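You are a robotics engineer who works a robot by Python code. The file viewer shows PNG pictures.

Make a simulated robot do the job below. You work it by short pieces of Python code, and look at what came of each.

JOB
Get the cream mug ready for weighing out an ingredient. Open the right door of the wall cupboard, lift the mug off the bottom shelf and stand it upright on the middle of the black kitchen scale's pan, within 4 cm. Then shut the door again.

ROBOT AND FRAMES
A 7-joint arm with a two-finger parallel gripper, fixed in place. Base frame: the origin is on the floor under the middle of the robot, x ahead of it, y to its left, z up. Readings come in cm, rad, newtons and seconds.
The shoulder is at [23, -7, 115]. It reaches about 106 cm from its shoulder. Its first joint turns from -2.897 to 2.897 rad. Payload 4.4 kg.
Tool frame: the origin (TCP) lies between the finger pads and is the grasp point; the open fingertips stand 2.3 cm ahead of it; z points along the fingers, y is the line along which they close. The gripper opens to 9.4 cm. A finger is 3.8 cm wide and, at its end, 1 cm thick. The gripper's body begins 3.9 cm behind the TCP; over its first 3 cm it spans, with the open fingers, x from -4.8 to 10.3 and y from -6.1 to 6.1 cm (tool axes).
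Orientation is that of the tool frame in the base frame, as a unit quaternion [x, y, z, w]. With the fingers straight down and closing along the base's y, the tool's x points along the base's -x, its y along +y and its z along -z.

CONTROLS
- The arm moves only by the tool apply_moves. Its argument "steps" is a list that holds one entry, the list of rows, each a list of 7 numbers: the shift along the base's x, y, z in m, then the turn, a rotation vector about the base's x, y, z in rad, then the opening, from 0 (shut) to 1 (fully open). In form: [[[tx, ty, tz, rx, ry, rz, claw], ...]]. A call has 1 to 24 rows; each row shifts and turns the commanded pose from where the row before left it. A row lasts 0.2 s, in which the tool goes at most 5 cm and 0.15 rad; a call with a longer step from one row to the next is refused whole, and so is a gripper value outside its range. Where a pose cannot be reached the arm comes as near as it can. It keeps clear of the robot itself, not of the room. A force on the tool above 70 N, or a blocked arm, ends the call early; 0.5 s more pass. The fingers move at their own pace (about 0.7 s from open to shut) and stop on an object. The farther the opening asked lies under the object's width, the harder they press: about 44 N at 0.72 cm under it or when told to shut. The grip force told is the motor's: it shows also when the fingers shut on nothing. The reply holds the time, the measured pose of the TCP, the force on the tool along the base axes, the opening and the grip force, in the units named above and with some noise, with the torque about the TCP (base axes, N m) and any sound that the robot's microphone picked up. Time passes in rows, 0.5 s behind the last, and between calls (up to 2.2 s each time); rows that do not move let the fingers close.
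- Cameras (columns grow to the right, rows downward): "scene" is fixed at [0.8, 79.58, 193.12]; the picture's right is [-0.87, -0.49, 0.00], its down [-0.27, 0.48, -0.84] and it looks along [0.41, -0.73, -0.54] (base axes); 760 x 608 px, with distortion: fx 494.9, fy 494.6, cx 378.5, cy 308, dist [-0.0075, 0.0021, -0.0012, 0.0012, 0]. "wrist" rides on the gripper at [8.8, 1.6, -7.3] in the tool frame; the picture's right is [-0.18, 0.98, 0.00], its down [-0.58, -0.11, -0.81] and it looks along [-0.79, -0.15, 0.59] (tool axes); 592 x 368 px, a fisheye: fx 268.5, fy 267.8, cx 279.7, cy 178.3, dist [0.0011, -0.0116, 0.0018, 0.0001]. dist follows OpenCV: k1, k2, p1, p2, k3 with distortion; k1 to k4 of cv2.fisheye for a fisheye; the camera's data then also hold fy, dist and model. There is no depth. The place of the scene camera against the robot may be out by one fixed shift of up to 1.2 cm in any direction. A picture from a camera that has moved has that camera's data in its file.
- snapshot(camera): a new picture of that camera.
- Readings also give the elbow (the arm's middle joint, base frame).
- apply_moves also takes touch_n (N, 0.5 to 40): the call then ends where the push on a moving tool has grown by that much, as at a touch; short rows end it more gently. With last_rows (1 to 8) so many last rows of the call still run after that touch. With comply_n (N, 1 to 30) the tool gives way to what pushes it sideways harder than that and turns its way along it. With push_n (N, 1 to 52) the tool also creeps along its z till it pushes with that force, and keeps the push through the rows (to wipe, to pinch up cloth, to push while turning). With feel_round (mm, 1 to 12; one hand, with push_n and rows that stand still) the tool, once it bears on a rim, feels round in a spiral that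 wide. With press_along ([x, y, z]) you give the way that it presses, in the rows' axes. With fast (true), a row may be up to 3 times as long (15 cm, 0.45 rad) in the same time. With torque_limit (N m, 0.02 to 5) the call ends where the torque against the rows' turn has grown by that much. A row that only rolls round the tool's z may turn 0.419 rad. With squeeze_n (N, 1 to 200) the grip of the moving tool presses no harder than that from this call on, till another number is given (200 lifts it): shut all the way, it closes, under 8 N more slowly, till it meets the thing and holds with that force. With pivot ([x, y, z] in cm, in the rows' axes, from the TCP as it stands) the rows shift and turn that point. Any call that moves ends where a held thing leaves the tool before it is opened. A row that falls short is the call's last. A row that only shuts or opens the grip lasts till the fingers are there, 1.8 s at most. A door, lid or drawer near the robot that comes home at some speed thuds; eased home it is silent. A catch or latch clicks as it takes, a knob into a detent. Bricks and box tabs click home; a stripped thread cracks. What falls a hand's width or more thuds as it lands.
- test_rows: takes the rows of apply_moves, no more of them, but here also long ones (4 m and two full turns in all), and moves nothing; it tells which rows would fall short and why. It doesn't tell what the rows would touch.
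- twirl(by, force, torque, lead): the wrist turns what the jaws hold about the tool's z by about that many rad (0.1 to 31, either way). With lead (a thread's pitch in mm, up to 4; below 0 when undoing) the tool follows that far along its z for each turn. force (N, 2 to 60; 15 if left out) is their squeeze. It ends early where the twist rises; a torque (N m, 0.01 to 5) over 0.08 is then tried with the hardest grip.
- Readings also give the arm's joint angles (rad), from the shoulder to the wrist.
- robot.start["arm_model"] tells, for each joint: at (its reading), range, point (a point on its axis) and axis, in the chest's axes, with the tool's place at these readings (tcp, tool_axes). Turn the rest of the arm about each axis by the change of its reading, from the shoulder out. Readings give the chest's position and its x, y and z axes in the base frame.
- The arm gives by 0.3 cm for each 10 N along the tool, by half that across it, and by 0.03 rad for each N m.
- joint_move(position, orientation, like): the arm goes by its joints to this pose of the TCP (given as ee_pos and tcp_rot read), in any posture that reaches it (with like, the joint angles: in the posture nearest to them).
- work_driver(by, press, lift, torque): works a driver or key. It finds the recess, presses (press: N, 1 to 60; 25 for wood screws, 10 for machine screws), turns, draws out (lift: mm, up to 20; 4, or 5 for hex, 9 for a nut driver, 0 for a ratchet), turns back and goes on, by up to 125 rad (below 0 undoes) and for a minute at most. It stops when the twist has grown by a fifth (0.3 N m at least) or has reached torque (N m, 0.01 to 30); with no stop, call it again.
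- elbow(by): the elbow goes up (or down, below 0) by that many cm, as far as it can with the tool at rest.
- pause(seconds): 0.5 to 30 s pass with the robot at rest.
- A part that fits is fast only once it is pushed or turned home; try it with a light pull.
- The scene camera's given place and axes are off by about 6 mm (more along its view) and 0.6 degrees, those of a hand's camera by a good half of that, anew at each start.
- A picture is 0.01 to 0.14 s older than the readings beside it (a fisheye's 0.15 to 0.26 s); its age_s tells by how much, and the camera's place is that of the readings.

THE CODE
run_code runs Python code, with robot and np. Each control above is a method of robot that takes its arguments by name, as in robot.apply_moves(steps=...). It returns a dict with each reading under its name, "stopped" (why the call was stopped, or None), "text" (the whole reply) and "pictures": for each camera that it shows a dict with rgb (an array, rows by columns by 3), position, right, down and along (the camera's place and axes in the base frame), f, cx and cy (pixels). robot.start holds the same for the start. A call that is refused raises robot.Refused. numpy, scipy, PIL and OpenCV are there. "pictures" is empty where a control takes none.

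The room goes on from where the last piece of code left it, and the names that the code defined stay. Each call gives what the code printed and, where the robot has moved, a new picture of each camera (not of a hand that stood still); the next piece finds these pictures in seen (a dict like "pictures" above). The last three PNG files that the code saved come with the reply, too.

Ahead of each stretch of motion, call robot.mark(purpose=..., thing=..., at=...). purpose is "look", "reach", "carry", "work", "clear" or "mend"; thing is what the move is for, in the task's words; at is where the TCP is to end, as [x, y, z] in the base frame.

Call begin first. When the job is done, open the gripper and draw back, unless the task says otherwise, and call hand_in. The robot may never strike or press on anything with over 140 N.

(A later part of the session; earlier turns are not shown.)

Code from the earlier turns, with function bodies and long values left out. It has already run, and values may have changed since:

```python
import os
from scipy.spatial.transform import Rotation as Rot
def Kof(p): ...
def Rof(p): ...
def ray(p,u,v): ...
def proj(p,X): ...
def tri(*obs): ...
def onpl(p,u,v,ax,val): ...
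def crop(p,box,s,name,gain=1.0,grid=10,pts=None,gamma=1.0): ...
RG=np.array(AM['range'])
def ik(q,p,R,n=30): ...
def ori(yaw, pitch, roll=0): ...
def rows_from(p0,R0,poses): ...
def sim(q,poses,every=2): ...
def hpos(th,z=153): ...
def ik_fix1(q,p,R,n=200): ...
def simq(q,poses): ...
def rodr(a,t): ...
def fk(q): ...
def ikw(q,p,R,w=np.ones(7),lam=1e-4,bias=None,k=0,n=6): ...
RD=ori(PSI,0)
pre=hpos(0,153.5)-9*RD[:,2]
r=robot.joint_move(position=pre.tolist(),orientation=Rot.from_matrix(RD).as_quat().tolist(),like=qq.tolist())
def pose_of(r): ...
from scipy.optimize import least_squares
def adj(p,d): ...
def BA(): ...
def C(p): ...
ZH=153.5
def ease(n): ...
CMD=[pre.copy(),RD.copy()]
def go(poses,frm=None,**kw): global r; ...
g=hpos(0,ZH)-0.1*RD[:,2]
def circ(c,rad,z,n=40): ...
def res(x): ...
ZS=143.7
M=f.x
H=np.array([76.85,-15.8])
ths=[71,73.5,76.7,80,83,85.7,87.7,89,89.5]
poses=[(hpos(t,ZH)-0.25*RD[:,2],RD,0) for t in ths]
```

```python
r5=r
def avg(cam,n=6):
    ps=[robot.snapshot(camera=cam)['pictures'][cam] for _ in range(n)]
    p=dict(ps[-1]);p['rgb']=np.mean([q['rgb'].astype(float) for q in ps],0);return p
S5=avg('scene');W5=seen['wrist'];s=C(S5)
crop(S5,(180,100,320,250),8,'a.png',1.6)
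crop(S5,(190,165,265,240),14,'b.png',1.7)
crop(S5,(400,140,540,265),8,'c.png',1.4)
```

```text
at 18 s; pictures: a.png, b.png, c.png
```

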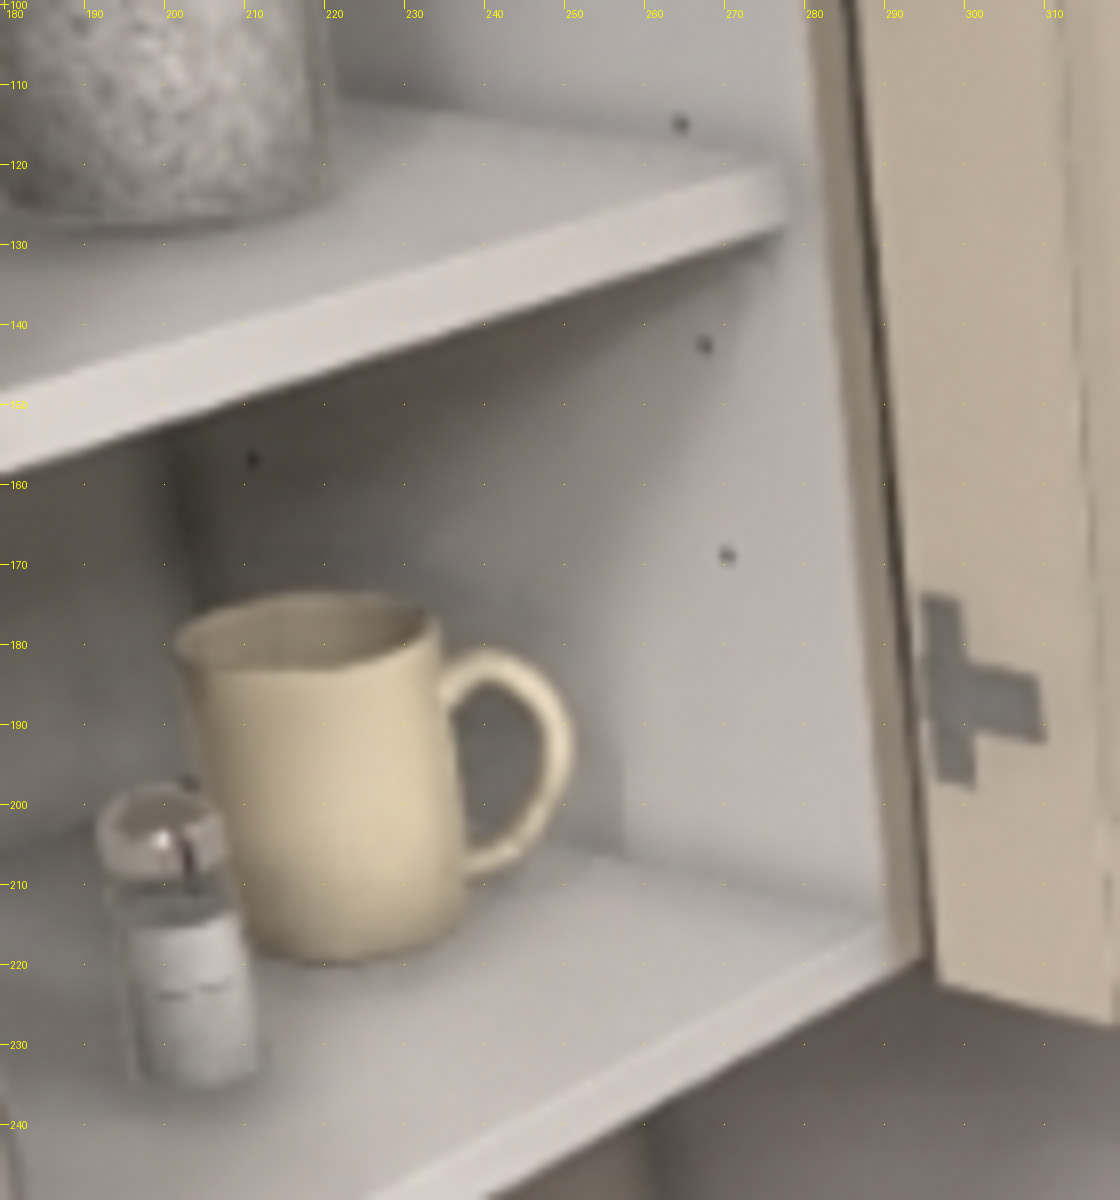

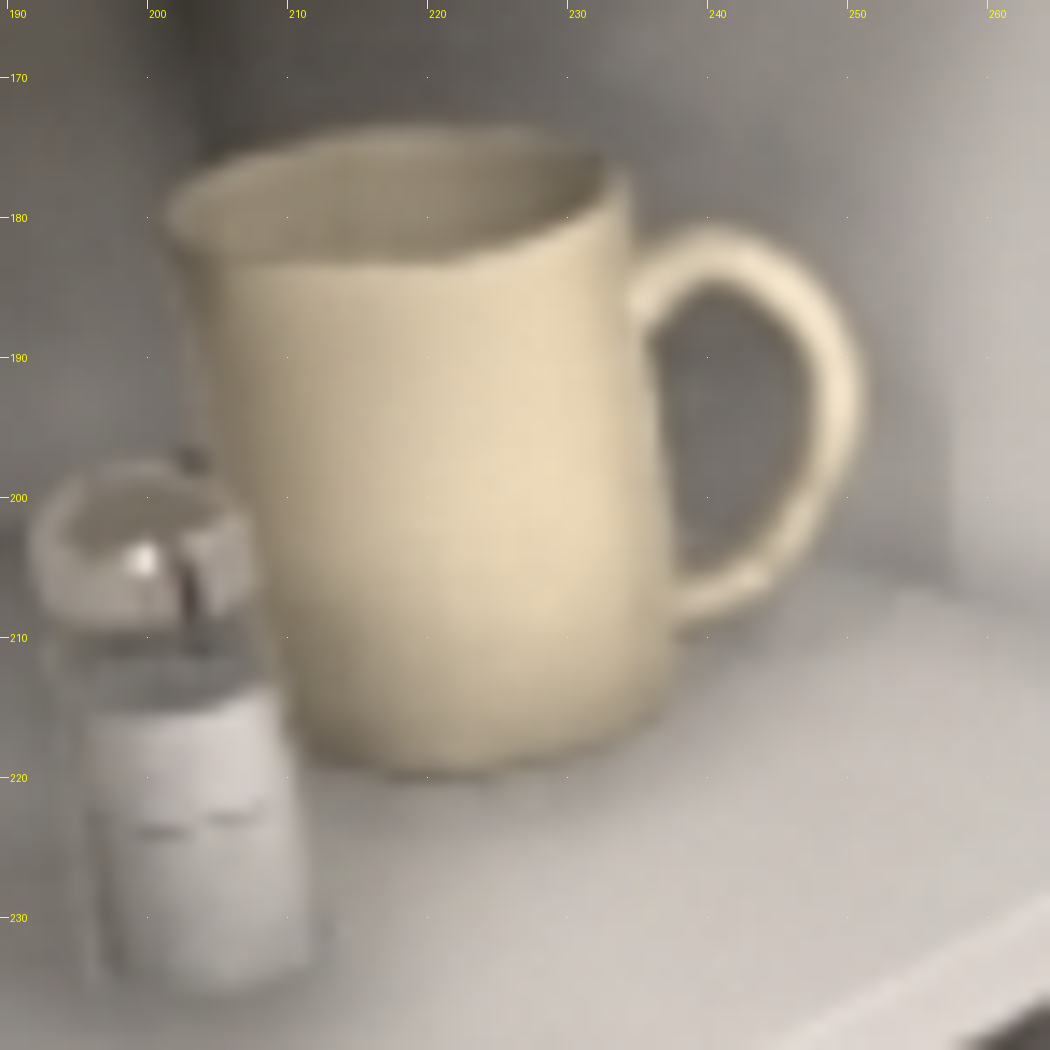

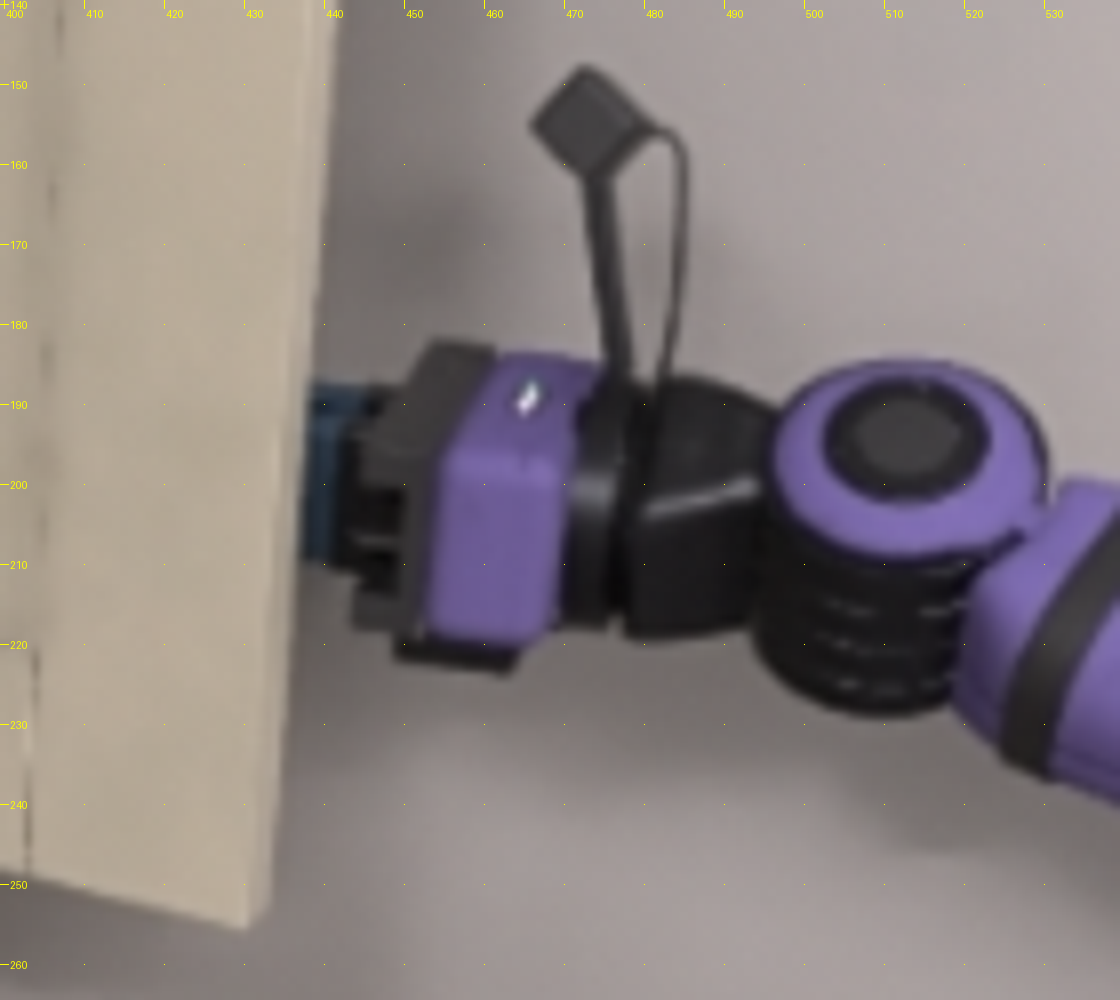

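```python
print('door inner free corner',onpl(s,430,255.5,2,142.05),'outer',onpl(s,433,252.3,2,142.05),'hinge inner',onpl(s,296.8,222.3,2,142.05))
print('side wall front',onpl(s,290.5,221.5,0,79),onpl(s,295,219,0,79),onpl(s,280.5,102,0,79),onpl(s,290,215,0,79))
print('shelf corner',onpl(s,277.5,127.8,1,-14.3),onpl(s,277,120,1,-14.3))
print('floor/wall',onpl(s,254,206.5,1,-14.3),'back corner',onpl(s,202,162,1,-14.3))
for az in (200,215,230,245,260):
    d=np.array([np.cos(np.radians(az)),np.sin(np.radians(az)),0]);n=np.cross(d,[0,0,1]);c=np.array([M[0],M[1],ZS]);out=[]
    for uv in [(235,186.5),(240.5,180.7),(247,184),(251,192.5),(248.5,201),(244,207),(238,208.3)]:
        o,dd=ray(s,*uv);X=o+dd*((c-o)@n)/(dd@n);out.append((round((X-c)@d,1),round(X[2]-ZS,1)))
    print(az,np.array(out).tolist())
print('shaker top',onpl(s,199.5,200,0,89))
crop(S5,(0,0,10,10),1,'x.png');os.remove('x.png')
```

```text
door inner free corner [ 39.48 -13.98 142.05] outer [ 39.55 -15.82 142.05] hinge inner [ 77.18 -14.22 142.05]
side wall front [ 79.   -13.93 141.99] [ 79.   -15.84 142.  ] [ 79.   -14.31 171.06] [ 79.   -13.97 143.77]
shelf corner [ 80.61 -14.3  165.19] [ 80.53 -14.3  166.96]
floor/wall [ 91.37 -14.3  143.56] back corner [108.21 -14.3  153.03]
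200 [[4.2, 7.7], [5.9, 9.3], [7.5, 8.6], [8.3, 6.4], [7.3, 4.2], [5.8, 2.5], [4.2, 2.0]]
215 [[3.9, 7.3], [5.5, 8.8], [6.9, 7.9], [7.6, 5.7], [6.7, 3.5], [5.4, 1.9], [3.8, 1.6]]
230 [[3.8, 7.0], [5.4, 8.3], [6.9, 7.3], [7.6, 5.0], [6.7, 2.8], [5.3, 1.4], [3.8, 1.2]]
245 [[4.1, 6.7], [5.7, 7.9], [7.3, 6.7], [8.1, 4.3], [7.1, 2.2], [5.6, 0.8], [4.0, 0.8]]
260 [[4.7, 6.2], [6.6, 7.3], [8.4, 5.9], [9.3, 3.4], [8.2, 1.3], [6.5, 0.2], [4.6, 0.4]]
shaker top [ 89.     5.37 152.15]
at 18 s; pictures: none, as the robot has not moved
```

```python
from scipy.interpolate import PchipInterpolator
def iks(q,p,R,k=0.5,mg=0.45):
    q=np.array(q,float)
    tgt=np.clip(q,RG[:,0]+mg,RG[:,1]-mg);tgt[3]=q[3]
    return ikw(q,p,R,bias=tgt,k=k,n=12)
def sim2(q,poses,every=1,frm=None):
    a,b=frm if frm is not None else CMD
    for i,(Pp,R,c) in enumerate(poses):
        rv=Rot.from_matrix(R@b.T).as_rotvec()
        for t in (.25,.5,.75,1):
            q,e=iks(q,a+(np.array(Pp)-a)*t,Rot.from_rotvec(rv*t).as_matrix()@b)
        a,b=np.array(Pp),R;pts=fk(q)[2]
        if i%every==0 or i==len(poses)-1: print(i,'tcp',np.round(Pp,1),'q',q.round(2),'el',pts[3].round(0),'wr',pts[5].round(0),'e',round(e,3))
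    return q
def spline(keys):
    # keys: (row index, x,y,z,yaw,pitch,claw)
    k=np.array(keys,float);f=PchipInterpolator(k[:,0],k[:,1:]);v=f(np.arange(1,k[-1,0]+1))
    return [(a[:3],ori(a[3],a[4]),float(np.clip(a[5],0,1))) for a in v]
c0=CMD[0]
rel=spline([(0,*c0,11,0,.36),(1,*c0,11,0,.36),(3,38.6,-20.2,153.5,11,0,.36),(5,34.6,-20.0,153.5,10,0,.36),(7,33.8,-15,153.5,8,0,.36),(9,34.5,-8,153.5,6,0,.36),(11,38.5,-3,153.5,4,0,.36),(13,46.5,-2,153.3,3,0,.45),(16,59.5,-2.8,152.7,1.5,0,.7),(19,72,-4.5,151.8,0.3,0,.9),(21,77.8,-5.3,151.3,0,0,1),(22,79,-5.5,151.2,0,0,1)])
qe=sim2(np.array(r5['joint angles']),rel)
print(robot.test_rows(steps=[rows_from(*CMD,rel)])['text'])
print(np.linalg.norm(np.array(rows_from(*CMD,rel))[:,:3],axis=1).round(3))
sim2(qe,spline([(0,79,-5.5,151.2,0,0,1),(4,87.5,-7,149.5,0,10,1)]),frm=rel[-1][:2])
```

```text
0 tcp [ 42.3 -19.3 153.5] q [-0.16 -1.03 -0.45  2.36 -2.42 -0.4  -1.08] el [-14. -15. 142.] wr [ 25. -23. 153.] e 0.0
1 tcp [ 40.9 -19.8 153.5] q [-0.12 -1.05 -0.46  2.35 -2.42 -0.44 -1.08] el [-15. -14. 141.] wr [ 24. -23. 153.] e 0.0
2 tcp [ 38.6 -20.2 153.5] q [-0.06 -1.08 -0.46  2.35 -2.43 -0.52 -1.08] el [-16. -11. 140.] wr [ 21. -24. 153.] e 0.0
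3 tcp [ 36.3 -20.1 153.5] q [ 0.01 -1.11 -0.46  2.35 -2.42 -0.59 -1.08] el [-17.  -9. 139.] wr [ 19. -23. 153.] e 0.0
4 tcp [ 34.6 -20.  153.5] q [ 0.07 -1.13 -0.46  2.34 -2.41 -0.64 -1.08] el [-18.  -6. 138.] wr [ 17. -23. 153.] e 0.0
5 tcp [ 34.  -18.2 153.5] q [ 0.13 -1.14 -0.42  2.36 -2.37 -0.65 -1.07] el [-18.  -3. 138.] wr [ 17. -21. 153.] e 0.0
6 tcp [ 33.8 -15.  153.5] q [ 0.21 -1.16 -0.33  2.39 -2.32 -0.65 -1.04] el [-18.   0. 137.] wr [ 16. -17. 153.] e 0.0
7 tcp [ 34.  -11.5 153.5] q [ 0.29 -1.18 -0.24  2.41 -2.26 -0.65 -1.01] el [-17.   4. 136.] wr [ 16. -14. 153.] e 0.0
8 tcp [ 34.5  -8.  153.5] q [ 0.36 -1.2  -0.14  2.42 -2.21 -0.65 -0.97] el [-17.   7. 136.] wr [ 17. -10. 153.] e 0.0
9 tcp [ 36.   -5.  153.5] q [ 0.4  -1.2  -0.04  2.43 -2.15 -0.61 -0.94] el [-16.   9. 136.] wr [ 18.  -7. 153.] e 0.0
10 tcp [ 38.5  -3.  153.5] q [ 0.41 -1.17  0.05  2.43 -2.08 -0.54 -0.94] el [-15.  10. 137.] wr [ 21.  -4. 153.] e 0.0
11 tcp [ 42.1  -2.3 153.4] q [ 0.37 -1.09  0.12  2.43 -2.   -0.41 -1.  ] el [-13.   8. 140.] wr [ 24.  -3. 153.] e 0.0
12 tcp [ 46.5  -2.  153.3] q [ 0.26 -0.96  0.16  2.43 -1.89 -0.23 -1.11] el [-11.   3. 145.] wr [ 29.  -3. 153.] e 0.0
13 tcp [ 50.8  -2.1 153.1] q [-0.05 -0.82  0.1   2.41 -1.79  0.08 -1.27] el [ -8.  -8. 150.] wr [ 33.  -3. 153.] e 0.0
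14 tcp [ 55.2  -2.4 152.9] q [-0.29 -0.69 -0.01  2.38 -1.99  0.28 -1.14] el [ -2. -15. 153.] wr [ 37.  -3. 153.] e 0.0
15 tcp [ 59.5  -2.8 152.7] q [-0.42 -0.59 -0.11  2.34 -2.14  0.36 -1.04] el [  3. -17. 156.] wr [ 42.  -3. 153.] e 0.0
16 tcp [ 63.9  -3.3 152.4] q [-0.52 -0.5  -0.23  2.29 -2.27  0.4  -0.94] el [  7. -17. 158.] wr [ 46.  -4. 152.] e 0.0
17 tcp [ 68.2  -3.9 152.1] q [-0.62 -0.41 -0.35  2.24 -2.39  0.42 -0.85] el [ 12. -17. 159.] wr [ 51.  -4. 152.] e 0.0
18 tcp [ 72.   -4.5 151.8] q [-0.71 -0.34 -0.47  2.18 -2.5   0.42 -0.76] el [ 15. -16. 160.] wr [ 54.  -5. 152.] e 0.0
19 tcp [ 75.3  -5.  151.5] q [-0.83 -0.27 -0.62  2.12 -2.57  0.43 -0.69] el [ 19. -16. 161.] wr [ 58.  -5. 152.] e 0.0
20 tcp [ 77.8  -5.3 151.3] q [-0.97 -0.24 -0.77  2.08 -2.62  0.43 -0.65] el [ 21. -15. 161.] wr [ 60.  -5. 151.] e 0.0
21 tcp [ 79.   -5.5 151.2] q [-1.09 -0.23 -0.89  2.06 -2.62  0.43 -0.66] el [ 22. -16. 161.] wr [ 61.  -5. 151.] e 0.0
every row is in reach
[0.    0.014 0.024 0.023 0.017 0.019 0.032 0.035 0.035 0.034 0.032 0.037 0.044 0.043 0.044 0.044 0.044 0.044 0.039 0.034 0.025 0.012]
0 tcp [ 81.1  -5.9 150.8] q [-1.22 -0.2  -1.04  2.01 -2.6   0.37 -0.68] el [ 24. -15. 161.] wr [ 63.  -6. 152.] e 0.0
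1 tcp [ 83.2  -6.2 150.4] q [-1.39 -0.16 -1.24  1.95 -2.58  0.31 -0.69] el [ 26. -14. 161.] wr [ 66.  -6. 152.] e 0.0
2 tcp [ 85.4  -6.6 149.9] q [-1.65 -0.14 -1.52  1.9  -2.53  0.25 -0.72] el [ 28. -13. 161.] wr [ 68.  -7. 152.] e 0.0
3 tcp [ 87.5  -7.  149.5] q [-1.95 -0.15 -1.84  1.84 -2.38  0.2  -0.87] el [ 30. -13. 161.] wr [ 70.  -7. 153.] e 0.0
at 18 s; pictures: scene, wrist
```

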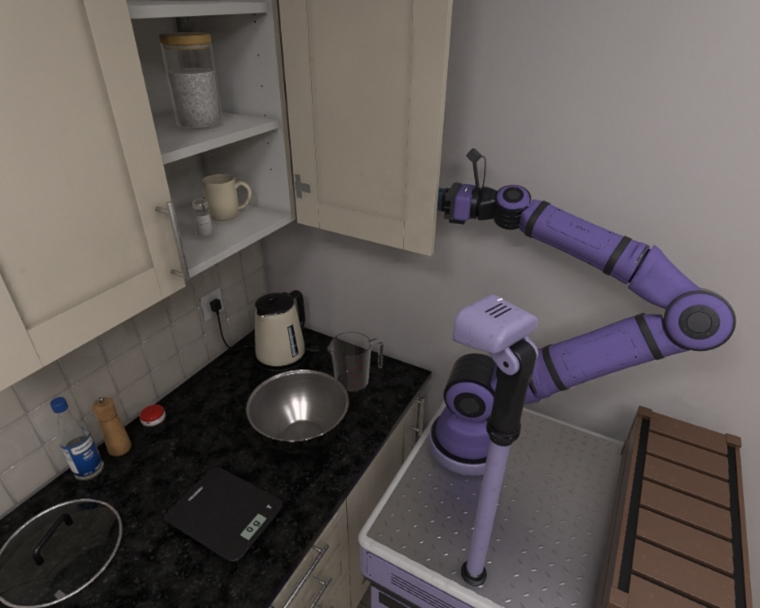

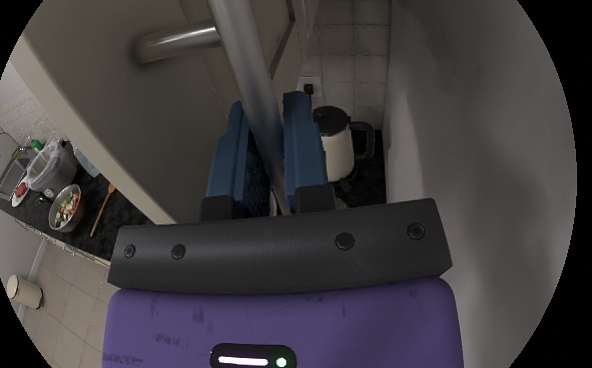

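```python
def ik_el(q,p,R,ely,n=300):
    q=np.array(q,float)
    def res(q):
        Pp,Rr,pts,_=fk(q);return np.r_[Pp-p,50*Rot.from_matrix(R@Rr.T).as_rotvec(),0.3*(pts[3][1]-ely)]
    s=least_squares(res,q,bounds=(RG[:,0],RG[:,1]));return s.x,s.cost
rel=spline([(0,*c0,11,0,.36),(1,*c0,11,0,.36),(3,38.6,-20.2,153.5,11,0,.36),(5,34.6,-20.0,153.5,10,0,.36),(7,33.8,-15,153.5,7,0,.36),(9,34.8,-8,153.5,4,0,.45),(11,39,-3.3,153.5,1,0,.8),(13,45,-2.2,153.5,-1,0,1),(14,46.5,-2,153.5,-1,0,1)])
qe=sim2(np.array(r5['joint angles']),rel,3)
print(robot.test_rows(steps=[rows_from(*CMD,rel)])['text'])
LK=np.array([80.5,-5.0,151]);RL=ori(-3,9)
for ely in (-8,-6,0,2,4):
    ql,c=ik_el([0.3 if ely>-7 else 0,-0.1,0.3 if ely>-7 else 0,2,-1.57,0.05*np.sign(-2-ely),-1.57],LK,RL,ely);print(ely,ql.round(2),round(c,5),fk(ql)[2][3].round(1))
```

```text
0 tcp [ 42.3 -19.3 153.5] q [-0.16 -1.03 -0.45  2.36 -2.42 -0.4  -1.08] el [-14. -15. 142.] wr [ 25. -23. 153.] e 0.0
3 tcp [ 36.3 -20.1 153.5] q [ 0.01 -1.11 -0.46  2.35 -2.42 -0.59 -1.08] el [-17.  -9. 139.] wr [ 19. -23. 153.] e 0.0
6 tcp [ 33.8 -15.  153.5] q [ 0.22 -1.16 -0.33  2.39 -2.32 -0.65 -1.04] el [-17.   1. 137.] wr [ 16. -17. 153.] e 0.0
9 tcp [ 36.5  -5.2 153.5] q [ 0.43 -1.2  -0.02  2.43 -2.15 -0.59 -0.92] el [-15.  10. 136.] wr [ 19.  -6. 153.] e 0.0
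12 tcp [ 45.   -2.2 153.5] q [ 0.39 -1.03  0.19  2.42 -1.98 -0.3  -0.98] el [-12.   8. 143.] wr [ 27.  -2. 153.] e 0.0
13 tcp [ 46.5  -2.  153.5] q [ 0.36 -0.98  0.2   2.42 -1.94 -0.24 -1.01] el [-11.   7. 144.] wr [ 29.  -2. 153.] e 0.0
every row is in reach
-8 [-0.27 -0.11 -0.18  1.97 -2.32  0.2  -0.8 ] 0.0 [ 22.4  -8.  161.7]
-6 [ 0.17 -0.11  0.22  1.97 -2.5   0.17 -0.59] 0.0 [ 22.3  -6.  161.7]
0 [ 0.98 -0.19  0.92  1.97 -0.32 -0.14 -2.68] 0.0 [ 22.3   0.  161.2]
2 [ 1.11 -0.23  1.01  1.97 -0.6  -0.16 -2.36] 0.0 [ 22.5   2.  160.9]
4 [ 1.21 -0.27  1.07  1.97 -0.8  -0.2  -2.14] 0.0 [ 22.8   4.  160.4]
at 18 s; pictures: scene, wrist
```

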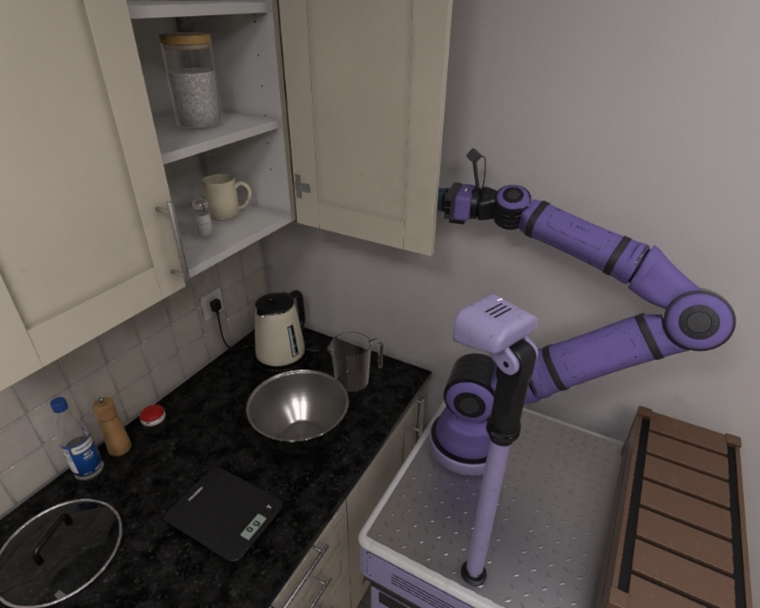

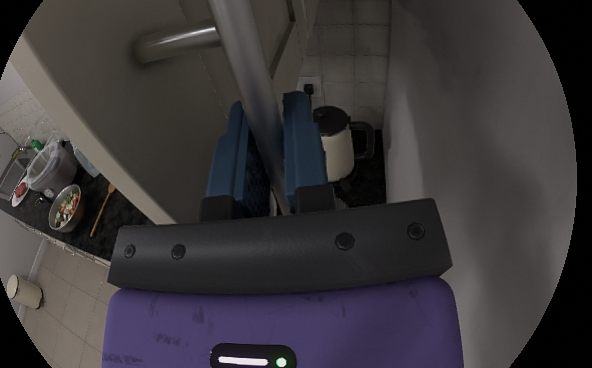

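```python
p5,R5=pose_of(r5)
for uv in [(472.5,147.5),(465.5,155),(481,155),(474,162),(449,222),(463,224),(444,218)]:
    for yt in (1.6 if uv[1]<200 else -4,):
        o,d=ray(C(S5),*uv);n=R5[:,1];X=o+d*((p5+yt*n-o)@n)/(d@n);print(uv,(R5.T@(X-p5)).round(1))
robot.mark(purpose='clear',thing='right door of the wall cupboard',at=[46.5,-2,153.5])
go(rel)
```

```text
(472.5, 147.5) [11.4  1.6 -7.7]
(465.5, 155) [ 9.7  1.6 -6.4]
(481, 155) [10.   1.6 -9.7]
(474, 162) [ 8.4  1.6 -8.4]
(449, 222) [-3.6 -4.  -5.1]
(463, 224) [-3.6 -4.  -8.2]
(444, 218) [-2.8 -4.  -3.9]
t: 22.0
ee_pos: [46.4, -2.04, 153.49]
tcp_rot: [0.708, -0.004, 0.707, 0.007]
wrist_force: [0.0, 0.1, 1.1]
wrist_torque: [0.0, -0.02, 0.01]
finger_gap: 9.35
finger_force: 0.0
joint angles: [0.274, -0.97, 0.188, 2.417, -2.121, -0.178, -0.862]
elbow: [-11.22, 3.28, 144.88]
joints allow a turn about the tool's z of: [4.189, -2.793]
chest position: [22.95, 0.0, 114.96]
chest axes: [[1.0, 0.0, -0.0005], [0.0, 1.0, 0.0001], [0.0005, -0.0001, 1.0]]
at 22 s; pictures: scene, wrist
```

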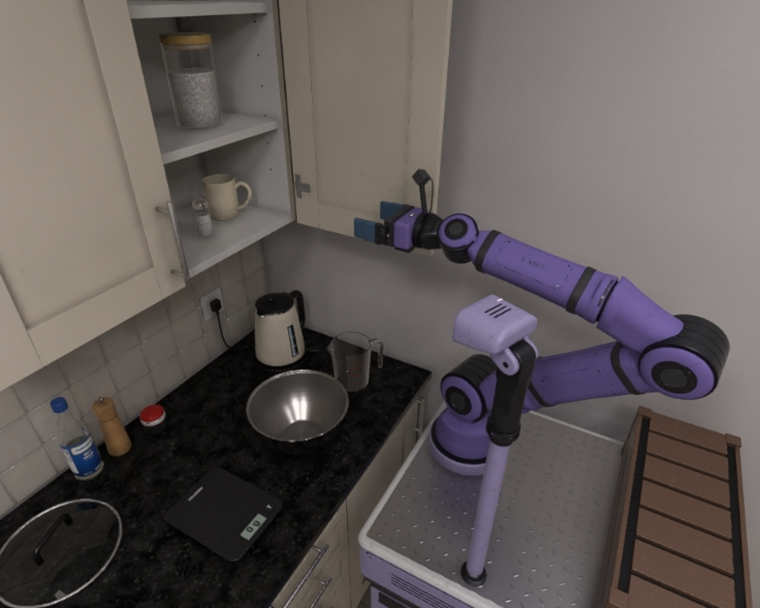

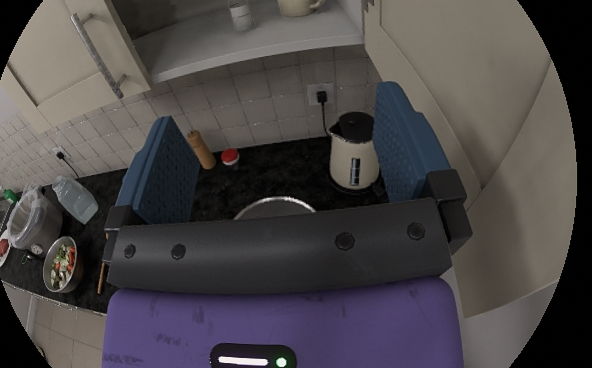

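```python
r6=r;W6=avg('wrist');S6=seen['scene'];w=C(W6)
def handle_pts(az,c=None):
    c=np.array([M[0],M[1],ZS]) if c is None else c
    d=np.array([np.cos(np.radians(az)),np.sin(np.radians(az)),0]);n=np.cross(d,[0,0,1]);out=[]
    for uv in [(235,186.5),(240.5,182.5),(246,185.5),(249.2,192.5),(247.3,200.5),(243.5,205.7),(238,208.3)]:
        o,dd=ray(C(S5),*uv);out.append(o+dd*((c-o)@n)/(dd@n))
    return np.array(out)
crop(W6,(215,0,385,60),8,'a.png',1.7,pts=np.r_[proj(w,circ(M[:2],M[4],ZS)),proj(w,[(79,-14,142),(79,-14,143.7),(89,5.5,ZS)])])
crop(W6,(265,0,345,25),16,'b.png',1.9)
for az in (195,205,215,230):print(az,proj(w,handle_pts(az)).round(0).tolist())
```

```text
195 [[304.0, -21.0], [307.0, -26.0], [310.0, -21.0], [313.0, -12.0], [312.0, -1.0], [311.0, 5.0], [308.0, 7.0]]
205 [[307.0, -21.0], [311.0, -25.0], [315.0, -20.0], [319.0, -11.0], [317.0, -1.0], [315.0, 5.0], [311.0, 7.0]]
215 [[310.0, -20.0], [315.0, -25.0], [320.0, -20.0], [323.0, -10.0], [322.0, -0.0], [318.0, 5.0], [313.0, 7.0]]
230 [[313.0, -20.0], [320.0, -24.0], [326.0, -19.0], [330.0, -9.0], [328.0, 0.0], [323.0, 6.0], [317.0, 7.0]]
at 22 s; pictures: a.png, b.png
```

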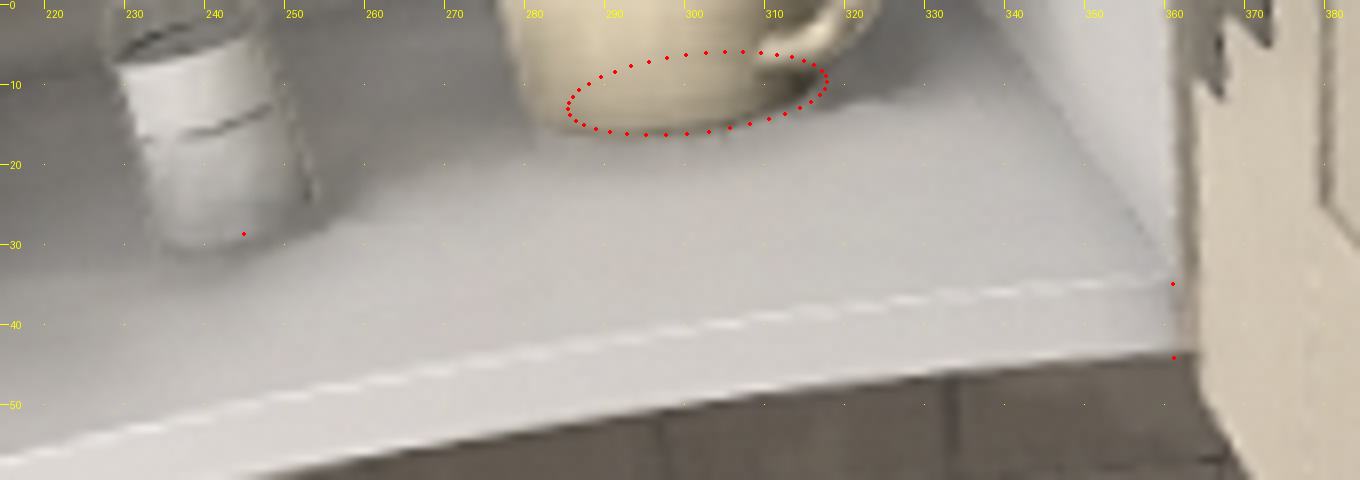

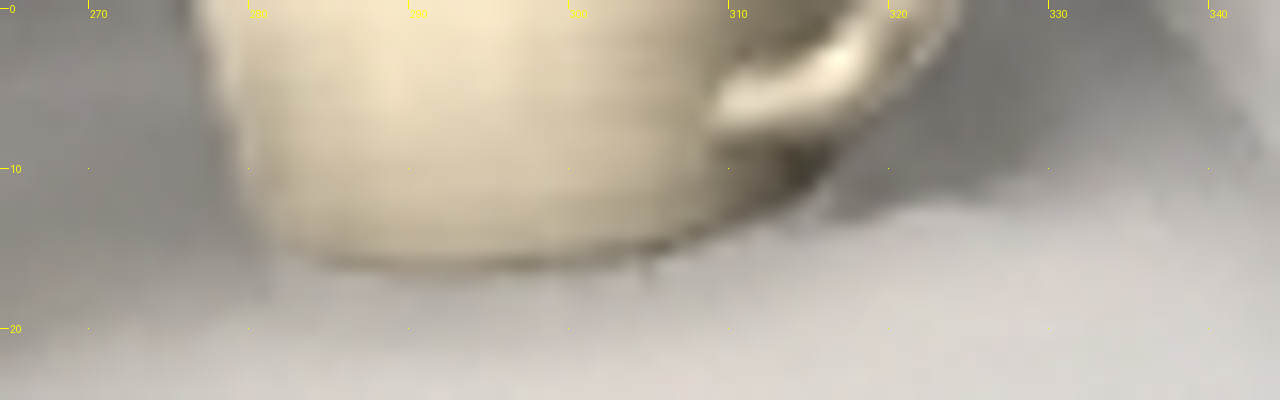

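```python
Hs=H.copy()
H=np.array([77.9,-15.6])
seg=[]
seg.append(([0.288,-0.424,0.682,2.138,-2.445,0.243,-0.417],[(pre+(g-pre)*s_,RD,0) for s_ in ease(7)],[0.452,-0.215,0.892,1.991,-2.365,0.335,-0.578]))
seg.append((seg[-1][2],[(hpos(t,ZH)-0.1*RD[:,2],RD,0) for t in [1,3,6,9.5,13,16.5,20,23.5,26.3,28]],[0.094,-0.602,0.469,2.269,-2.461,0.155,-0.414]))
H=Hs
seg.append((seg[-1][2],[(hpos(t,ZH)-0.2*RD[:,2],RD,0) for t in 28+42*np.r_[0.02,np.linspace(0.08,0.92,11),0.98,1]],[-0.12,-1.026,-0.127,2.428,-2.473,-0.23,-0.766]))
seg.append((seg[-1][2],[(hpos(t,ZH)-0.25*RD[:,2],RD,0) for t in [71,73.5,76.7,80,83,85.7,87.7,89,89.5]],r5['joint angles']))
seg.append((seg[-1][2],rel,r6['joint angles']))
MID=RG.mean(1);HALF=(RG[:,1]-RG[:,0])/2
def step(q,p,R,k,pw,mg):
    if pw: b=-k*np.sign(q-MID)*np.abs((q-MID)/HALF)**pw
    else: b=k*(np.clip(q,RG[:,0]+mg,RG[:,1]-mg)-q)
    return ikw(q,p,R,bias=q+b,k=1,n=10)
def run(q,poses,par,log=None):
    q=np.array(q,float);a,b=fk(q)[:2]
    for Pp,R,c in list(poses)+[poses[-1]]:
        rv=Rot.from_matrix(R@b.T).as_rotvec()
        for t in (.5,1): q,e=step(q,a+(np.array(Pp)-a)*t,Rot.from_rotvec(rv*t).as_matrix()@b,*par)
        a,b=np.array(Pp),R
        if log is not None: log.append((np.array(Pp),q,fk(q)[2],e))
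    return q
for par in [(0,1,0),(0.02,1,0),(0.02,3,0),(0.05,5,0),(0.05,9,0),(0.1,9,0),(0.1,0,0.45),(0.3,0,0.45),(0.1,0,0.5),(0.3,0,0.5),(0.1,0,0.6),(0.5,0,0.4),(0.03,0,0.8)]:
    print(par,[ (run(a,ps,par)-b)[[0,4]].round(2).tolist() for a,ps,b in seg])
```

```text
(0, 1, 0) [[0.03, -0.01], [0.01, -0.02], [-0.04, -0.17], [-0.07, -0.16], [-0.02, -0.08]]
(0.02, 1, 0) [[-0.08, 0.04], [-0.03, 0.1], [0.01, 0.03], [-0.02, -0.04], [0.02, 0.06]]
(0.02, 3, 0) [[-0.04, 0.03], [-0.02, 0.06], [0.01, 0.01], [-0.02, -0.03], [0.04, 0.09]]
(0.05, 5, 0) [[-0.08, 0.04], [-0.04, 0.11], [0.04, 0.13], [0.02, 0.06], [0.09, 0.19]]
(0.05, 9, 0) [[-0.03, 0.02], [-0.01, 0.05], [0.01, 0.01], [-0.02, -0.03], [0.03, 0.06]]
(0.1, 9, 0) [[-0.08, 0.04], [-0.03, 0.11], [0.04, 0.12], [0.02, 0.06], [0.08, 0.16]]
(0.1, 0, 0.45) [[0.02, -0.0], [0.01, -0.0], [-0.01, -0.05], [-0.04, -0.07], [-0.01, -0.03]]
(0.3, 0, 0.45) [[0.0, 0.0], [-0.0, 0.02], [0.01, 0.02], [-0.01, -0.0], [0.02, 0.03]]
(0.1, 0, 0.5) [[-0.0, 0.01], [-0.0, 0.02], [-0.0, -0.01], [-0.02, -0.04], [0.01, 0.01]]
(0.3, 0, 0.5) [[-0.04, 0.02], [-0.02, 0.07], [0.03, 0.07], [0.02, 0.05], [0.05, 0.11]]
(0.1, 0, 0.6) [[-0.05, 0.03], [-0.02, 0.07], [0.02, 0.07], [0.01, 0.03], [0.04, 0.09]]
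(0.5, 0, 0.4) [[0.03, -0.01], [0.01, -0.01], [0.0, -0.0], [-0.02, -0.04], [0.0, -0.0]]
(0.03, 0, 0.8) [[-0.03, 0.02], [-0.01, 0.05], [0.0, 0.0], [-0.02, -0.03], [0.02, 0.06]]
at 22 s; pictures: none, as the robot has not moved
```

```python
PARS=[(0.5,0,0.4),(0.1,0,0.5)]
def door_clear(pts,P=None,R=None):
    # least distance of forearm/elbow/upper-arm centre lines to the open door slab
    L=np.r_[np.linspace(pts[3],pts[4],5),np.linspace(pts[4],pts[5],15),np.linspace(pts[1],pts[3],15)]
    d=np.c_[np.maximum(np.maximum(39.4-L[:,0],L[:,0]-108),0),np.maximum(np.maximum(-15.9-L[:,1],L[:,1]+14),0),np.maximum(142-L[:,2],0)]
    return np.linalg.norm(d,axis=1).min()
q6=np.array(r6['joint angles'])
for psi,pit,ely in [(-8,10,-5),(-8,14,-5),(-10,12,-4),(-5,12,-6),(-12,12,-4)]:
    LK=np.array([80.5,-6.7-7.8*np.tan(np.radians(psi)),150.5]);RL=ori(psi,pit)
    ql,c=ik_el([0.3,-0.1,0.3,2,-2,0.15,-1.1],LK,RL,ely)
    ps=spline([(0,*LK,psi,pit,1),(6,88.2,-6.7,149.9,psi,pit,1),(12,86.3,-3.5,149.9,psi,pit,1),(14,86,-3.5,151,psi,pit,1),(22,66,1,152,psi,pit,1),(28,60,16,136,psi/2,pit,1),(38,60,36,104,0,pit,1),(42,60,36,98.7,0,pit,1)])
    print('---',psi,pit,ely,ql.round(2),round(c,4))
    for par in PARS:
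        log=[];run(ql,ps,par,log)
        print(' clear',round(min(door_clear(l[2]) for l in log),1),'emax',round(max(l[3] for l in log),3))
        for i in (5,11,13,21,27,41):print('   ',log[i][0].round(0),log[i][1].round(2),log[i][2][3].round(0))
```

```text
--- -8 10 -5 [ 0.37 -0.11  0.42  1.97 -2.12  0.21 -0.94] 0.0
 clear 7.0 emax 0.0
    [ 88.  -7. 150.] [ 0.36  0.07  0.44  1.81 -2.08  0.26 -1.04] [ 30.  -8. 161.]
    [ 86.  -4. 150.] [ 0.32  0.04  0.46  1.84 -1.99  0.31 -1.1 ] [ 29.  -7. 161.]
    [ 86.  -4. 151.] [ 0.32  0.02  0.46  1.83 -1.91  0.29 -1.17] [ 28.  -7. 161.]
    [ 66.   1. 152.] [ 0.28 -0.45  0.43  2.17 -1.42  0.22 -1.5 ] [  8.  -1. 159.]
    [ 60.  16. 136.] [ 0.35 -0.39  1.01  2.41 -1.84  0.6  -0.73] [ 10.   2. 159.]
    [60. 36. 99.] [ 1.26 -1.16  2.26  2.16 -1.81  0.62  0.16] [ 13.  36. 131.]
 clear 7.0 emax 0.0
    [ 88.  -7. 150.] [ 0.36  0.07  0.44  1.81 -2.08  0.26 -1.04] [ 30.  -8. 161.]
    [ 86.  -4. 150.] [ 0.32  0.04  0.46  1.84 -1.99  0.31 -1.1 ] [ 29.  -7. 161.]
    [ 86.  -4. 151.] [ 0.32  0.02  0.46  1.83 -1.91  0.29 -1.17] [ 28.  -7. 161.]
    [ 66.   1. 152.] [ 0.28 -0.45  0.43  2.17 -1.42  0.22 -1.5 ] [  8.  -1. 159.]
    [ 60.  16. 136.] [ 0.35 -0.39  1.01  2.41 -1.84  0.6  -0.73] [ 10.   2. 159.]
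    [60. 36. 99.] [ 1.3  -1.13  2.31  2.16 -1.81  0.67  0.14] [ 14.  36. 132.]
--- -8 14 -5 [ 0.37 -0.11  0.43  1.94 -1.64  0.17 -1.41] 0.0
 clear 7.0 emax 0.0
    [ 88.  -7. 150.] [ 0.36  0.07  0.44  1.78 -1.69  0.22 -1.43] [ 30.  -8. 161.]
    [ 86.  -4. 150.] [ 0.33  0.04  0.47  1.81 -1.66  0.28 -1.42] [ 29.  -7. 161.]
    [ 86.  -4. 151.] [ 0.33  0.02  0.47  1.8  -1.57  0.27 -1.51] [ 28.  -7. 161.]
    [ 66.   1. 152.] [ 0.15 -0.42  0.35  2.14 -1.14  0.29 -1.8 ] [  8.  -3. 159.]
    [ 60.  16. 136.] [ 0.62 -0.63  1.08  2.39 -1.75  0.23 -0.73] [  4.  11. 154.]
    [60. 36. 99.] [ 1.26 -1.15  2.24  2.17 -1.84  0.54  0.17] [ 13.  35. 132.]
 clear 7.0 emax 0.0
    [ 88.  -7. 150.] [ 0.36  0.07  0.44  1.78 -1.69  0.22 -1.43] [ 30.  -8. 161.]
    [ 86.  -4. 150.] [ 0.33  0.04  0.47  1.81 -1.66  0.28 -1.42] [ 29.  -7. 161.]
    [ 86.  -4. 151.] [ 0.33  0.02  0.47  1.8  -1.57  0.27 -1.51] [ 28.  -7. 161.]
    [ 66.   1. 152.] [ 0.15 -0.42  0.35  2.14 -1.14  0.29 -1.8 ] [  8.  -3. 159.]
    [ 60.  16. 136.] [ 0.62 -0.63  1.08  2.39 -1.75  0.23 -0.73] [  4.  11. 154.]
    [60. 36. 99.] [ 1.27 -1.14  2.25  2.17 -1.83  0.55  0.16] [ 13.  35. 132.]
--- -10 12 -4 [ 0.55 -0.12  0.6   1.95 -1.82  0.21 -1.2 ] 0.0
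 clear 6.5 emax 0.157
    [ 88.  -7. 150.] [ 0.52  0.08  0.63  1.79 -1.83  0.3  -1.29] [ 31.  -9. 161.]
    [ 86.  -4. 150.] [ 0.49  0.04  0.66  1.83 -1.79  0.34 -1.3 ] [ 29.  -7. 161.]
    [ 86.  -4. 151.] [ 0.5   0.03  0.65  1.81 -1.72  0.33 -1.37] [ 28.  -7. 161.]
    [ 66.   1. 152.] [ 0.3  -0.44  0.46  2.15 -1.21  0.26 -1.69] [  8.  -0. 159.]
    [ 60.  16. 136.] [ 0.91 -1.03  1.05  2.4  -1.29 -0.22 -1.04] [  2.  26. 141.]
    [60. 36. 99.] [ 1.02 -1.47  1.85  2.17  0.06 -0.07 -1.44] [  2.  35. 119.]
 clear 6.5 emax 0.163
    [ 88.  -7. 150.] [ 0.52  0.08  0.63  1.79 -1.83  0.3  -1.29] [ 31.  -9. 161.]
    [ 86.  -4. 150.] [ 0.49  0.04  0.66  1.83 -1.79  0.34 -1.3 ] [ 29.  -7. 161.]
    [ 86.  -4. 151.] [ 0.5   0.03  0.65  1.81 -1.72  0.33 -1.37] [ 28.  -7. 161.]
    [ 66.   1. 152.] [ 0.3  -0.44  0.46  2.15 -1.21  0.26 -1.69] [  8.  -0. 159.]
    [ 60.  16. 136.] [ 0.91 -1.03  1.05  2.4  -1.29 -0.22 -1.04] [  2.  26. 141.]
    [60. 36. 99.] [ 1.02 -1.47  1.84  2.17 -0.04 -0.07 -1.34] [  2.  35. 119.]
--- -5 12 -6 [ 0.18 -0.11  0.22  1.96 -2.1   0.14 -0.99] 0.0
 clear 7.2 emax 0.0
    [ 88.  -7. 150.] [ 0.17  0.06  0.22  1.79 -2.08  0.16 -1.05] [ 30.  -7. 161.]
    [ 86.  -4. 150.] [ 0.12  0.03  0.24  1.83 -1.94  0.21 -1.16] [ 29.  -7. 161.]
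    [ 86.  -4. 151.] [ 0.12  0.02  0.23  1.82 -1.83  0.2  -1.27] [ 28.  -7. 161.]
    [ 66.   1. 152.] [ 0.03 -0.41  0.25  2.16 -1.36  0.27 -1.62] [  8.  -6. 159.]
    [ 60.  16. 136.] [ 0.08 -0.29  0.81  2.41 -1.81  0.68 -0.82] [ 13.  -3. 160.]
    [60. 36. 99.] [-0.67  0.95  0.55  2.16 -2.13  1.68 -0.32] [ 53.  20. 139.]
 clear 7.2 emax 0.0
    [ 88.  -7. 150.] [ 0.17  0.06  0.22  1.79 -2.08  0.16 -1.05] [ 30.  -7. 161.]
    [ 86.  -4. 150.] [ 0.12  0.03  0.24  1.83 -1.94  0.21 -1.16] [ 29.  -7. 161.]
    [ 86.  -4. 151.] [ 0.12  0.02  0.23  1.82 -1.83  0.2  -1.27] [ 28.  -7. 161.]
    [ 66.   1. 152.] [ 0.03 -0.41  0.25  2.16 -1.36  0.27 -1.62] [  8.  -6. 159.]
    [ 60.  16. 136.] [ 0.08 -0.29  0.81  2.41 -1.81  0.68 -0.82] [ 13.  -3. 160.]
    [60. 36. 99.] [-0.61  0.99  0.64  2.16 -2.17  1.74 -0.36] [ 55.  18. 138.]
--- -12 12 -4 [ 0.55 -0.11  0.63  1.94 -1.74  0.27 -1.27] 0.0
 clear 6.5 emax 0.0
    [ 88.  -7. 150.] [ 0.53  0.09  0.65  1.78 -1.79  0.35 -1.32] [ 31.  -9. 161.]
    [ 86.  -4. 150.] [ 0.5   0.05  0.68  1.82 -1.75  0.39 -1.32] [ 29.  -7. 161.]
    [ 86.  -4. 151.] [ 0.5   0.04  0.67  1.81 -1.69  0.38 -1.38] [ 29.  -7. 161.]
    [ 66.   1. 152.] [ 0.33 -0.44  0.49  2.14 -1.2   0.29 -1.68] [  8.   0. 159.]
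    [ 60.  16. 136.] [ 0.68 -0.69  1.11  2.39 -1.77  0.22 -0.66] [  3.  14. 152.]
    [60. 36. 99.] [ 1.26 -1.16  2.24  2.16 -1.82  0.57  0.17] [ 13.  36. 131.]
 clear 6.5 emax 0.0
    [ 88.  -7. 150.] [ 0.53  0.09  0.65  1.78 -1.79  0.35 -1.32] [ 31.  -9. 161.]
    [ 86.  -4. 150.] [ 0.5   0.05  0.68  1.82 -1.75  0.39 -1.32] [ 29.  -7. 161.]
    [ 86.  -4. 151.] [ 0.5   0.04  0.67  1.81 -1.69  0.38 -1.38] [ 29.  -7. 161.]
    [ 66.   1. 152.] [ 0.33 -0.44  0.49  2.14 -1.2   0.29 -1.68] [  8.   0. 159.]
    [ 60.  16. 136.] [ 0.68 -0.69  1.11  2.39 -1.77  0.22 -0.66] [  3.  14. 152.]
    [60. 36. 99.] [ 1.25 -1.16  2.24  2.16 -1.82  0.57  0.17] [ 13.  36. 131.]
at 22 s; pictures: none, as the robot has not moved
```

```python
psi,pit=-6,11
LK=np.array([80.5,-5.7,150.5]);RL=ori(psi,pit)
ql,c=ik_el([0.1,-0.1,0.1,2,-2,0.15,-1.1],LK,RL,-6.3);print(ql.round(2),c)
def hand_pts(P,R,gap=9.4):
    h=gap/2+1.4
    L=[[x,y,z] for x in(-1.9,1.9) for y in(-h,h) for z in(2.3,-3.9)]+[[x,y,z] for x in(-4.8,3) for y in(-6.1,6.1) for z in(-3.9,-9)]+[[11.4,1.6,-7.7],[10,1.6,-10.5],[9.7,1.6,-6.4]]
    return P+np.array(L)@R.T
for s_ in np.linspace(0,1,11):
    Pp,R,pts,_=fk(q6+(ql-q6)*s_);hp=hand_pts(Pp,R);print(Pp.round(1),'hand min',hp.min(0).round(1),'max',hp.max(0).round(1),pts[3].round(0),round(door_clear(pts),1))
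ps=spline([(0,*LK,psi,pit,1),(6,88.2,-6.7,149.9,psi,pit,1),(12,86.3,-3.5,149.9,psi,pit,1),(14,86,-3.5,151,psi,pit,1),(21,66,0,152,psi,pit,1),(27,62,20,143,psi,pit,1),(32,61,33,126,psi,pit,1),(38,60,36.5,104,psi,pit,1),(42,60,36.5,98.7,psi,pit,1)])
for par in PARS:
    log=[];run(ql,ps,par,log)
    print(' clear',round(min(door_clear(l[2]) for l in log),1),'emax',round(max(l[3] for l in log),3))
    for i in (5,11,13,20,23,26,29,31,34,37,41):print('   ',log[i][0].round(0),log[i][1].round(2),log[i][2][3].round(0))
```

```text
[ 0.1  -0.1   0.17  1.96 -2.1   0.19 -0.99] 4.992944531062385e-27
[ 46.4  -2.2 153.5] hand min [ 35.9  -8.3 148.7] max [ 48.8   4.1 164.9] [-12.   3. 145.] 16.1
[ 49.3  -2.8 154.6] hand min [ 38.9  -8.9 149.8] max [ 51.7   3.5 166.1] [ -9.   2. 148.] 13.9
[ 52.4  -3.3 155.4] hand min [ 42.2  -9.5 150.7] max [ 54.9   3.  167. ] [ -6.   1. 150.] 12.1
[ 55.6  -3.9 155.9] hand min [ 45.6 -10.1 151.2] max [ 58.2   2.6 167.7] [ -3.  -0. 153.] 10.8
[ 58.9  -4.4 156.1] hand min [ 49.1 -10.6 151.5] max [ 61.6   2.1 168. ] [ -0.  -1. 155.] 10.3
[ 62.4  -4.8 156. ] hand min [ 52.8 -11.  151.5] max [ 65.2   1.8 168. ] [  3.  -3. 157.] 10.0
[ 66.   -5.2 155.6] hand min [ 56.2 -11.4 151.2] max [ 68.8   1.5 167.7] [  7.  -4. 159.] 9.8
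[ 69.6  -5.4 154.9] hand min [ 59.7 -11.7 150.5] max [ 72.6   1.4 167.1] [ 11.  -4. 160.] 9.7
[ 73.3  -5.6 153.8] hand min [ 63.2 -11.9 149.5] max [ 76.3   1.3 166.1] [ 14.  -5. 161.] 9.5
[ 76.9  -5.7 152.3] hand min [ 66.7 -12.  148.2] max [ 80.    1.3 164.8] [ 18.  -6. 162.] 9.2
[ 80.5  -5.7 150.5] hand min [ 70.2 -12.  146.5] max [ 83.7   1.4 163.2] [ 22.  -6. 162.] 8.8
 clear 7.4 emax 0.0
    [ 88.  -7. 150.] [ 0.1   0.06  0.15  1.8  -2.14  0.19 -0.98] [ 30.  -7. 161.]
    [ 86.  -4. 150.] [ 0.05  0.03  0.17  1.84 -2.    0.24 -1.09] [ 29.  -7. 161.]
    [ 86.  -4. 151.] [ 0.04  0.02  0.16  1.83 -1.9   0.23 -1.19] [ 28.  -7. 161.]
    [ 66.   0. 152.] [ 0.01 -0.41  0.22  2.17 -1.46  0.28 -1.53] [  8.  -6. 159.]
    [ 63.   8. 149.] [-0.01 -0.4   0.45  2.21 -1.49  0.47 -1.36] [  8.  -5. 159.]
    [ 62.  20. 143.] [-0.02 -0.22  0.78  2.19 -1.58  0.82 -1.11] [ 16.  -4. 161.]
    [ 61.  29. 134.] [-0.15  0.2   1.01  2.17 -1.75  1.31 -0.9 ] [ 34.  -2. 160.]
    [ 61.  33. 126.] [-0.32  0.44  0.96  2.17 -1.85  1.53 -0.77] [ 43.   3. 156.]
    [ 60.  35. 114.] [-0.49  0.71  0.81  2.17 -1.96  1.7  -0.57] [ 50.  11. 149.]
    [ 60.  36. 104.] [-0.64  0.87  0.63  2.13 -2.    1.72 -0.4 ] [ 52.  18. 142.]
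    [60. 36. 99.] [-0.75  0.94  0.49  2.1  -2.    1.67 -0.3 ] [ 51.  22. 139.]
 clear 7.4 emax 0.0
    [ 88.  -7. 150.] [ 0.1   0.06  0.15  1.8  -2.14  0.19 -0.98] [ 30.  -7. 161.]
    [ 86.  -4. 150.] [ 0.05  0.03  0.17  1.84 -2.    0.24 -1.09] [ 29.  -7. 161.]
    [ 86.  -4. 151.] [ 0.04  0.02  0.16  1.83 -1.9   0.23 -1.19] [ 28.  -7. 161.]
    [ 66.   0. 152.] [ 0.01 -0.41  0.22  2.17 -1.46  0.28 -1.53] [  8.  -6. 159.]
    [ 63.   8. 149.] [-0.01 -0.4   0.45  2.21 -1.49  0.47 -1.36] [  8.  -5. 159.]
    [ 62.  20. 143.] [-0.02 -0.22  0.78  2.19 -1.58  0.82 -1.11] [ 16.  -4. 161.]
    [ 61.  29. 134.] [-0.15  0.2   1.01  2.17 -1.75  1.31 -0.9 ] [ 34.  -2. 160.]
    [ 61.  33. 126.] [-0.32  0.44  0.96  2.17 -1.85  1.53 -0.77] [ 43.   3. 156.]
    [ 60.  35. 114.] [-0.49  0.71  0.82  2.17 -1.96  1.7  -0.57] [ 50.  11. 148.]
    [ 60.  36. 104.] [-0.6   0.9   0.69  2.13 -2.03  1.76 -0.42] [ 53.  17. 141.]
    [60. 36. 99.] [-0.67  0.98  0.58  2.1  -2.04  1.75 -0.33] [ 53.  20. 138.]
at 22 s; pictures: none, as the robot has not moved
```

```python
robot.mark(purpose='reach',thing='cream mug',at=[86.3,-3.7,149.9])
r=robot.joint_move(position=LK.tolist(),orientation=Rot.from_matrix(RL).as_quat().tolist(),like=ql.tolist())
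print(r['text']);CMD[:]=[LK.copy(),RL.copy()]
```

```text
t: 26.0
ee_pos: [80.58, -5.76, 150.44]
tcp_rot: [0.77, -0.04, 0.635, 0.034]
wrist_force: [-0.6, 0.6, -1.4]
wrist_torque: [-0.02, -0.02, 0.0]
finger_gap: 9.35
finger_force: 0.0
joint angles: [0.119, -0.106, 0.18, 1.965, -2.108, 0.183, -0.977]
elbow: [22.31, -6.16, 161.91]
chest position: [23.16, 0.04, 114.92]
chest axes: [[1.0, 0.0, -0.001], [0.0, 1.0, 0.0002], [0.001, -0.0002, 1.0]]
at 26 s; pictures: scene, wrist
```

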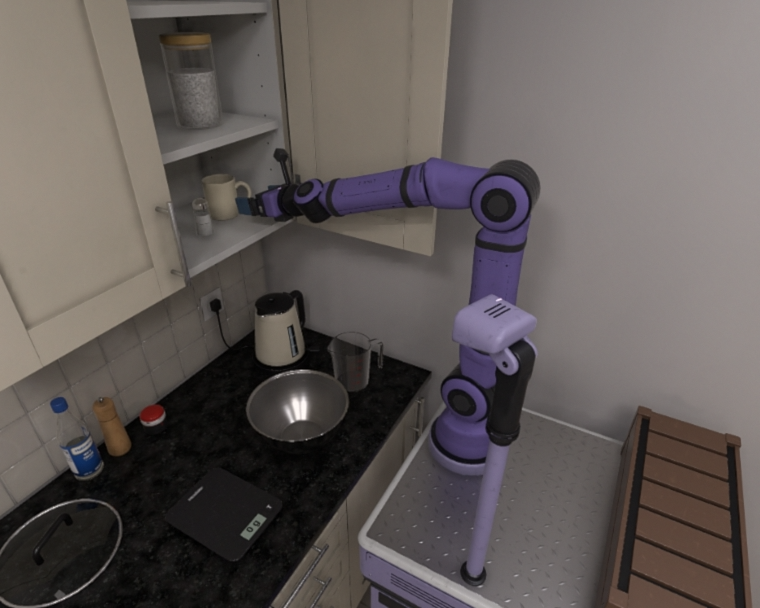

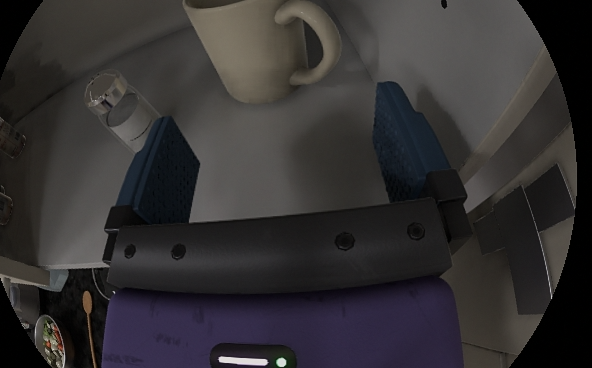

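```python
r7=r;W7=avg('wrist');S7=avg('scene',3);w=C(W7)
mc=np.array([93.4,-5.1,ZS])
crop(W7,(170,0,370,120),7,'a.png',2.2,pts=np.r_[proj(w,circ(mc,3.3,ZS)),proj(w,circ(mc,3.88,ZS+9.6)),proj(w,handle_pts(221,mc))])
crop(W7,(330,0,592,368),4,'b.png',2.2,grid=20,pts=proj(w,[(x,-14,ZS) for x in range(79,108,2)]+[(79,-14,z) for z in range(144,160,2)]))
```

```text
at 26 s; pictures: a.png, b.png
```

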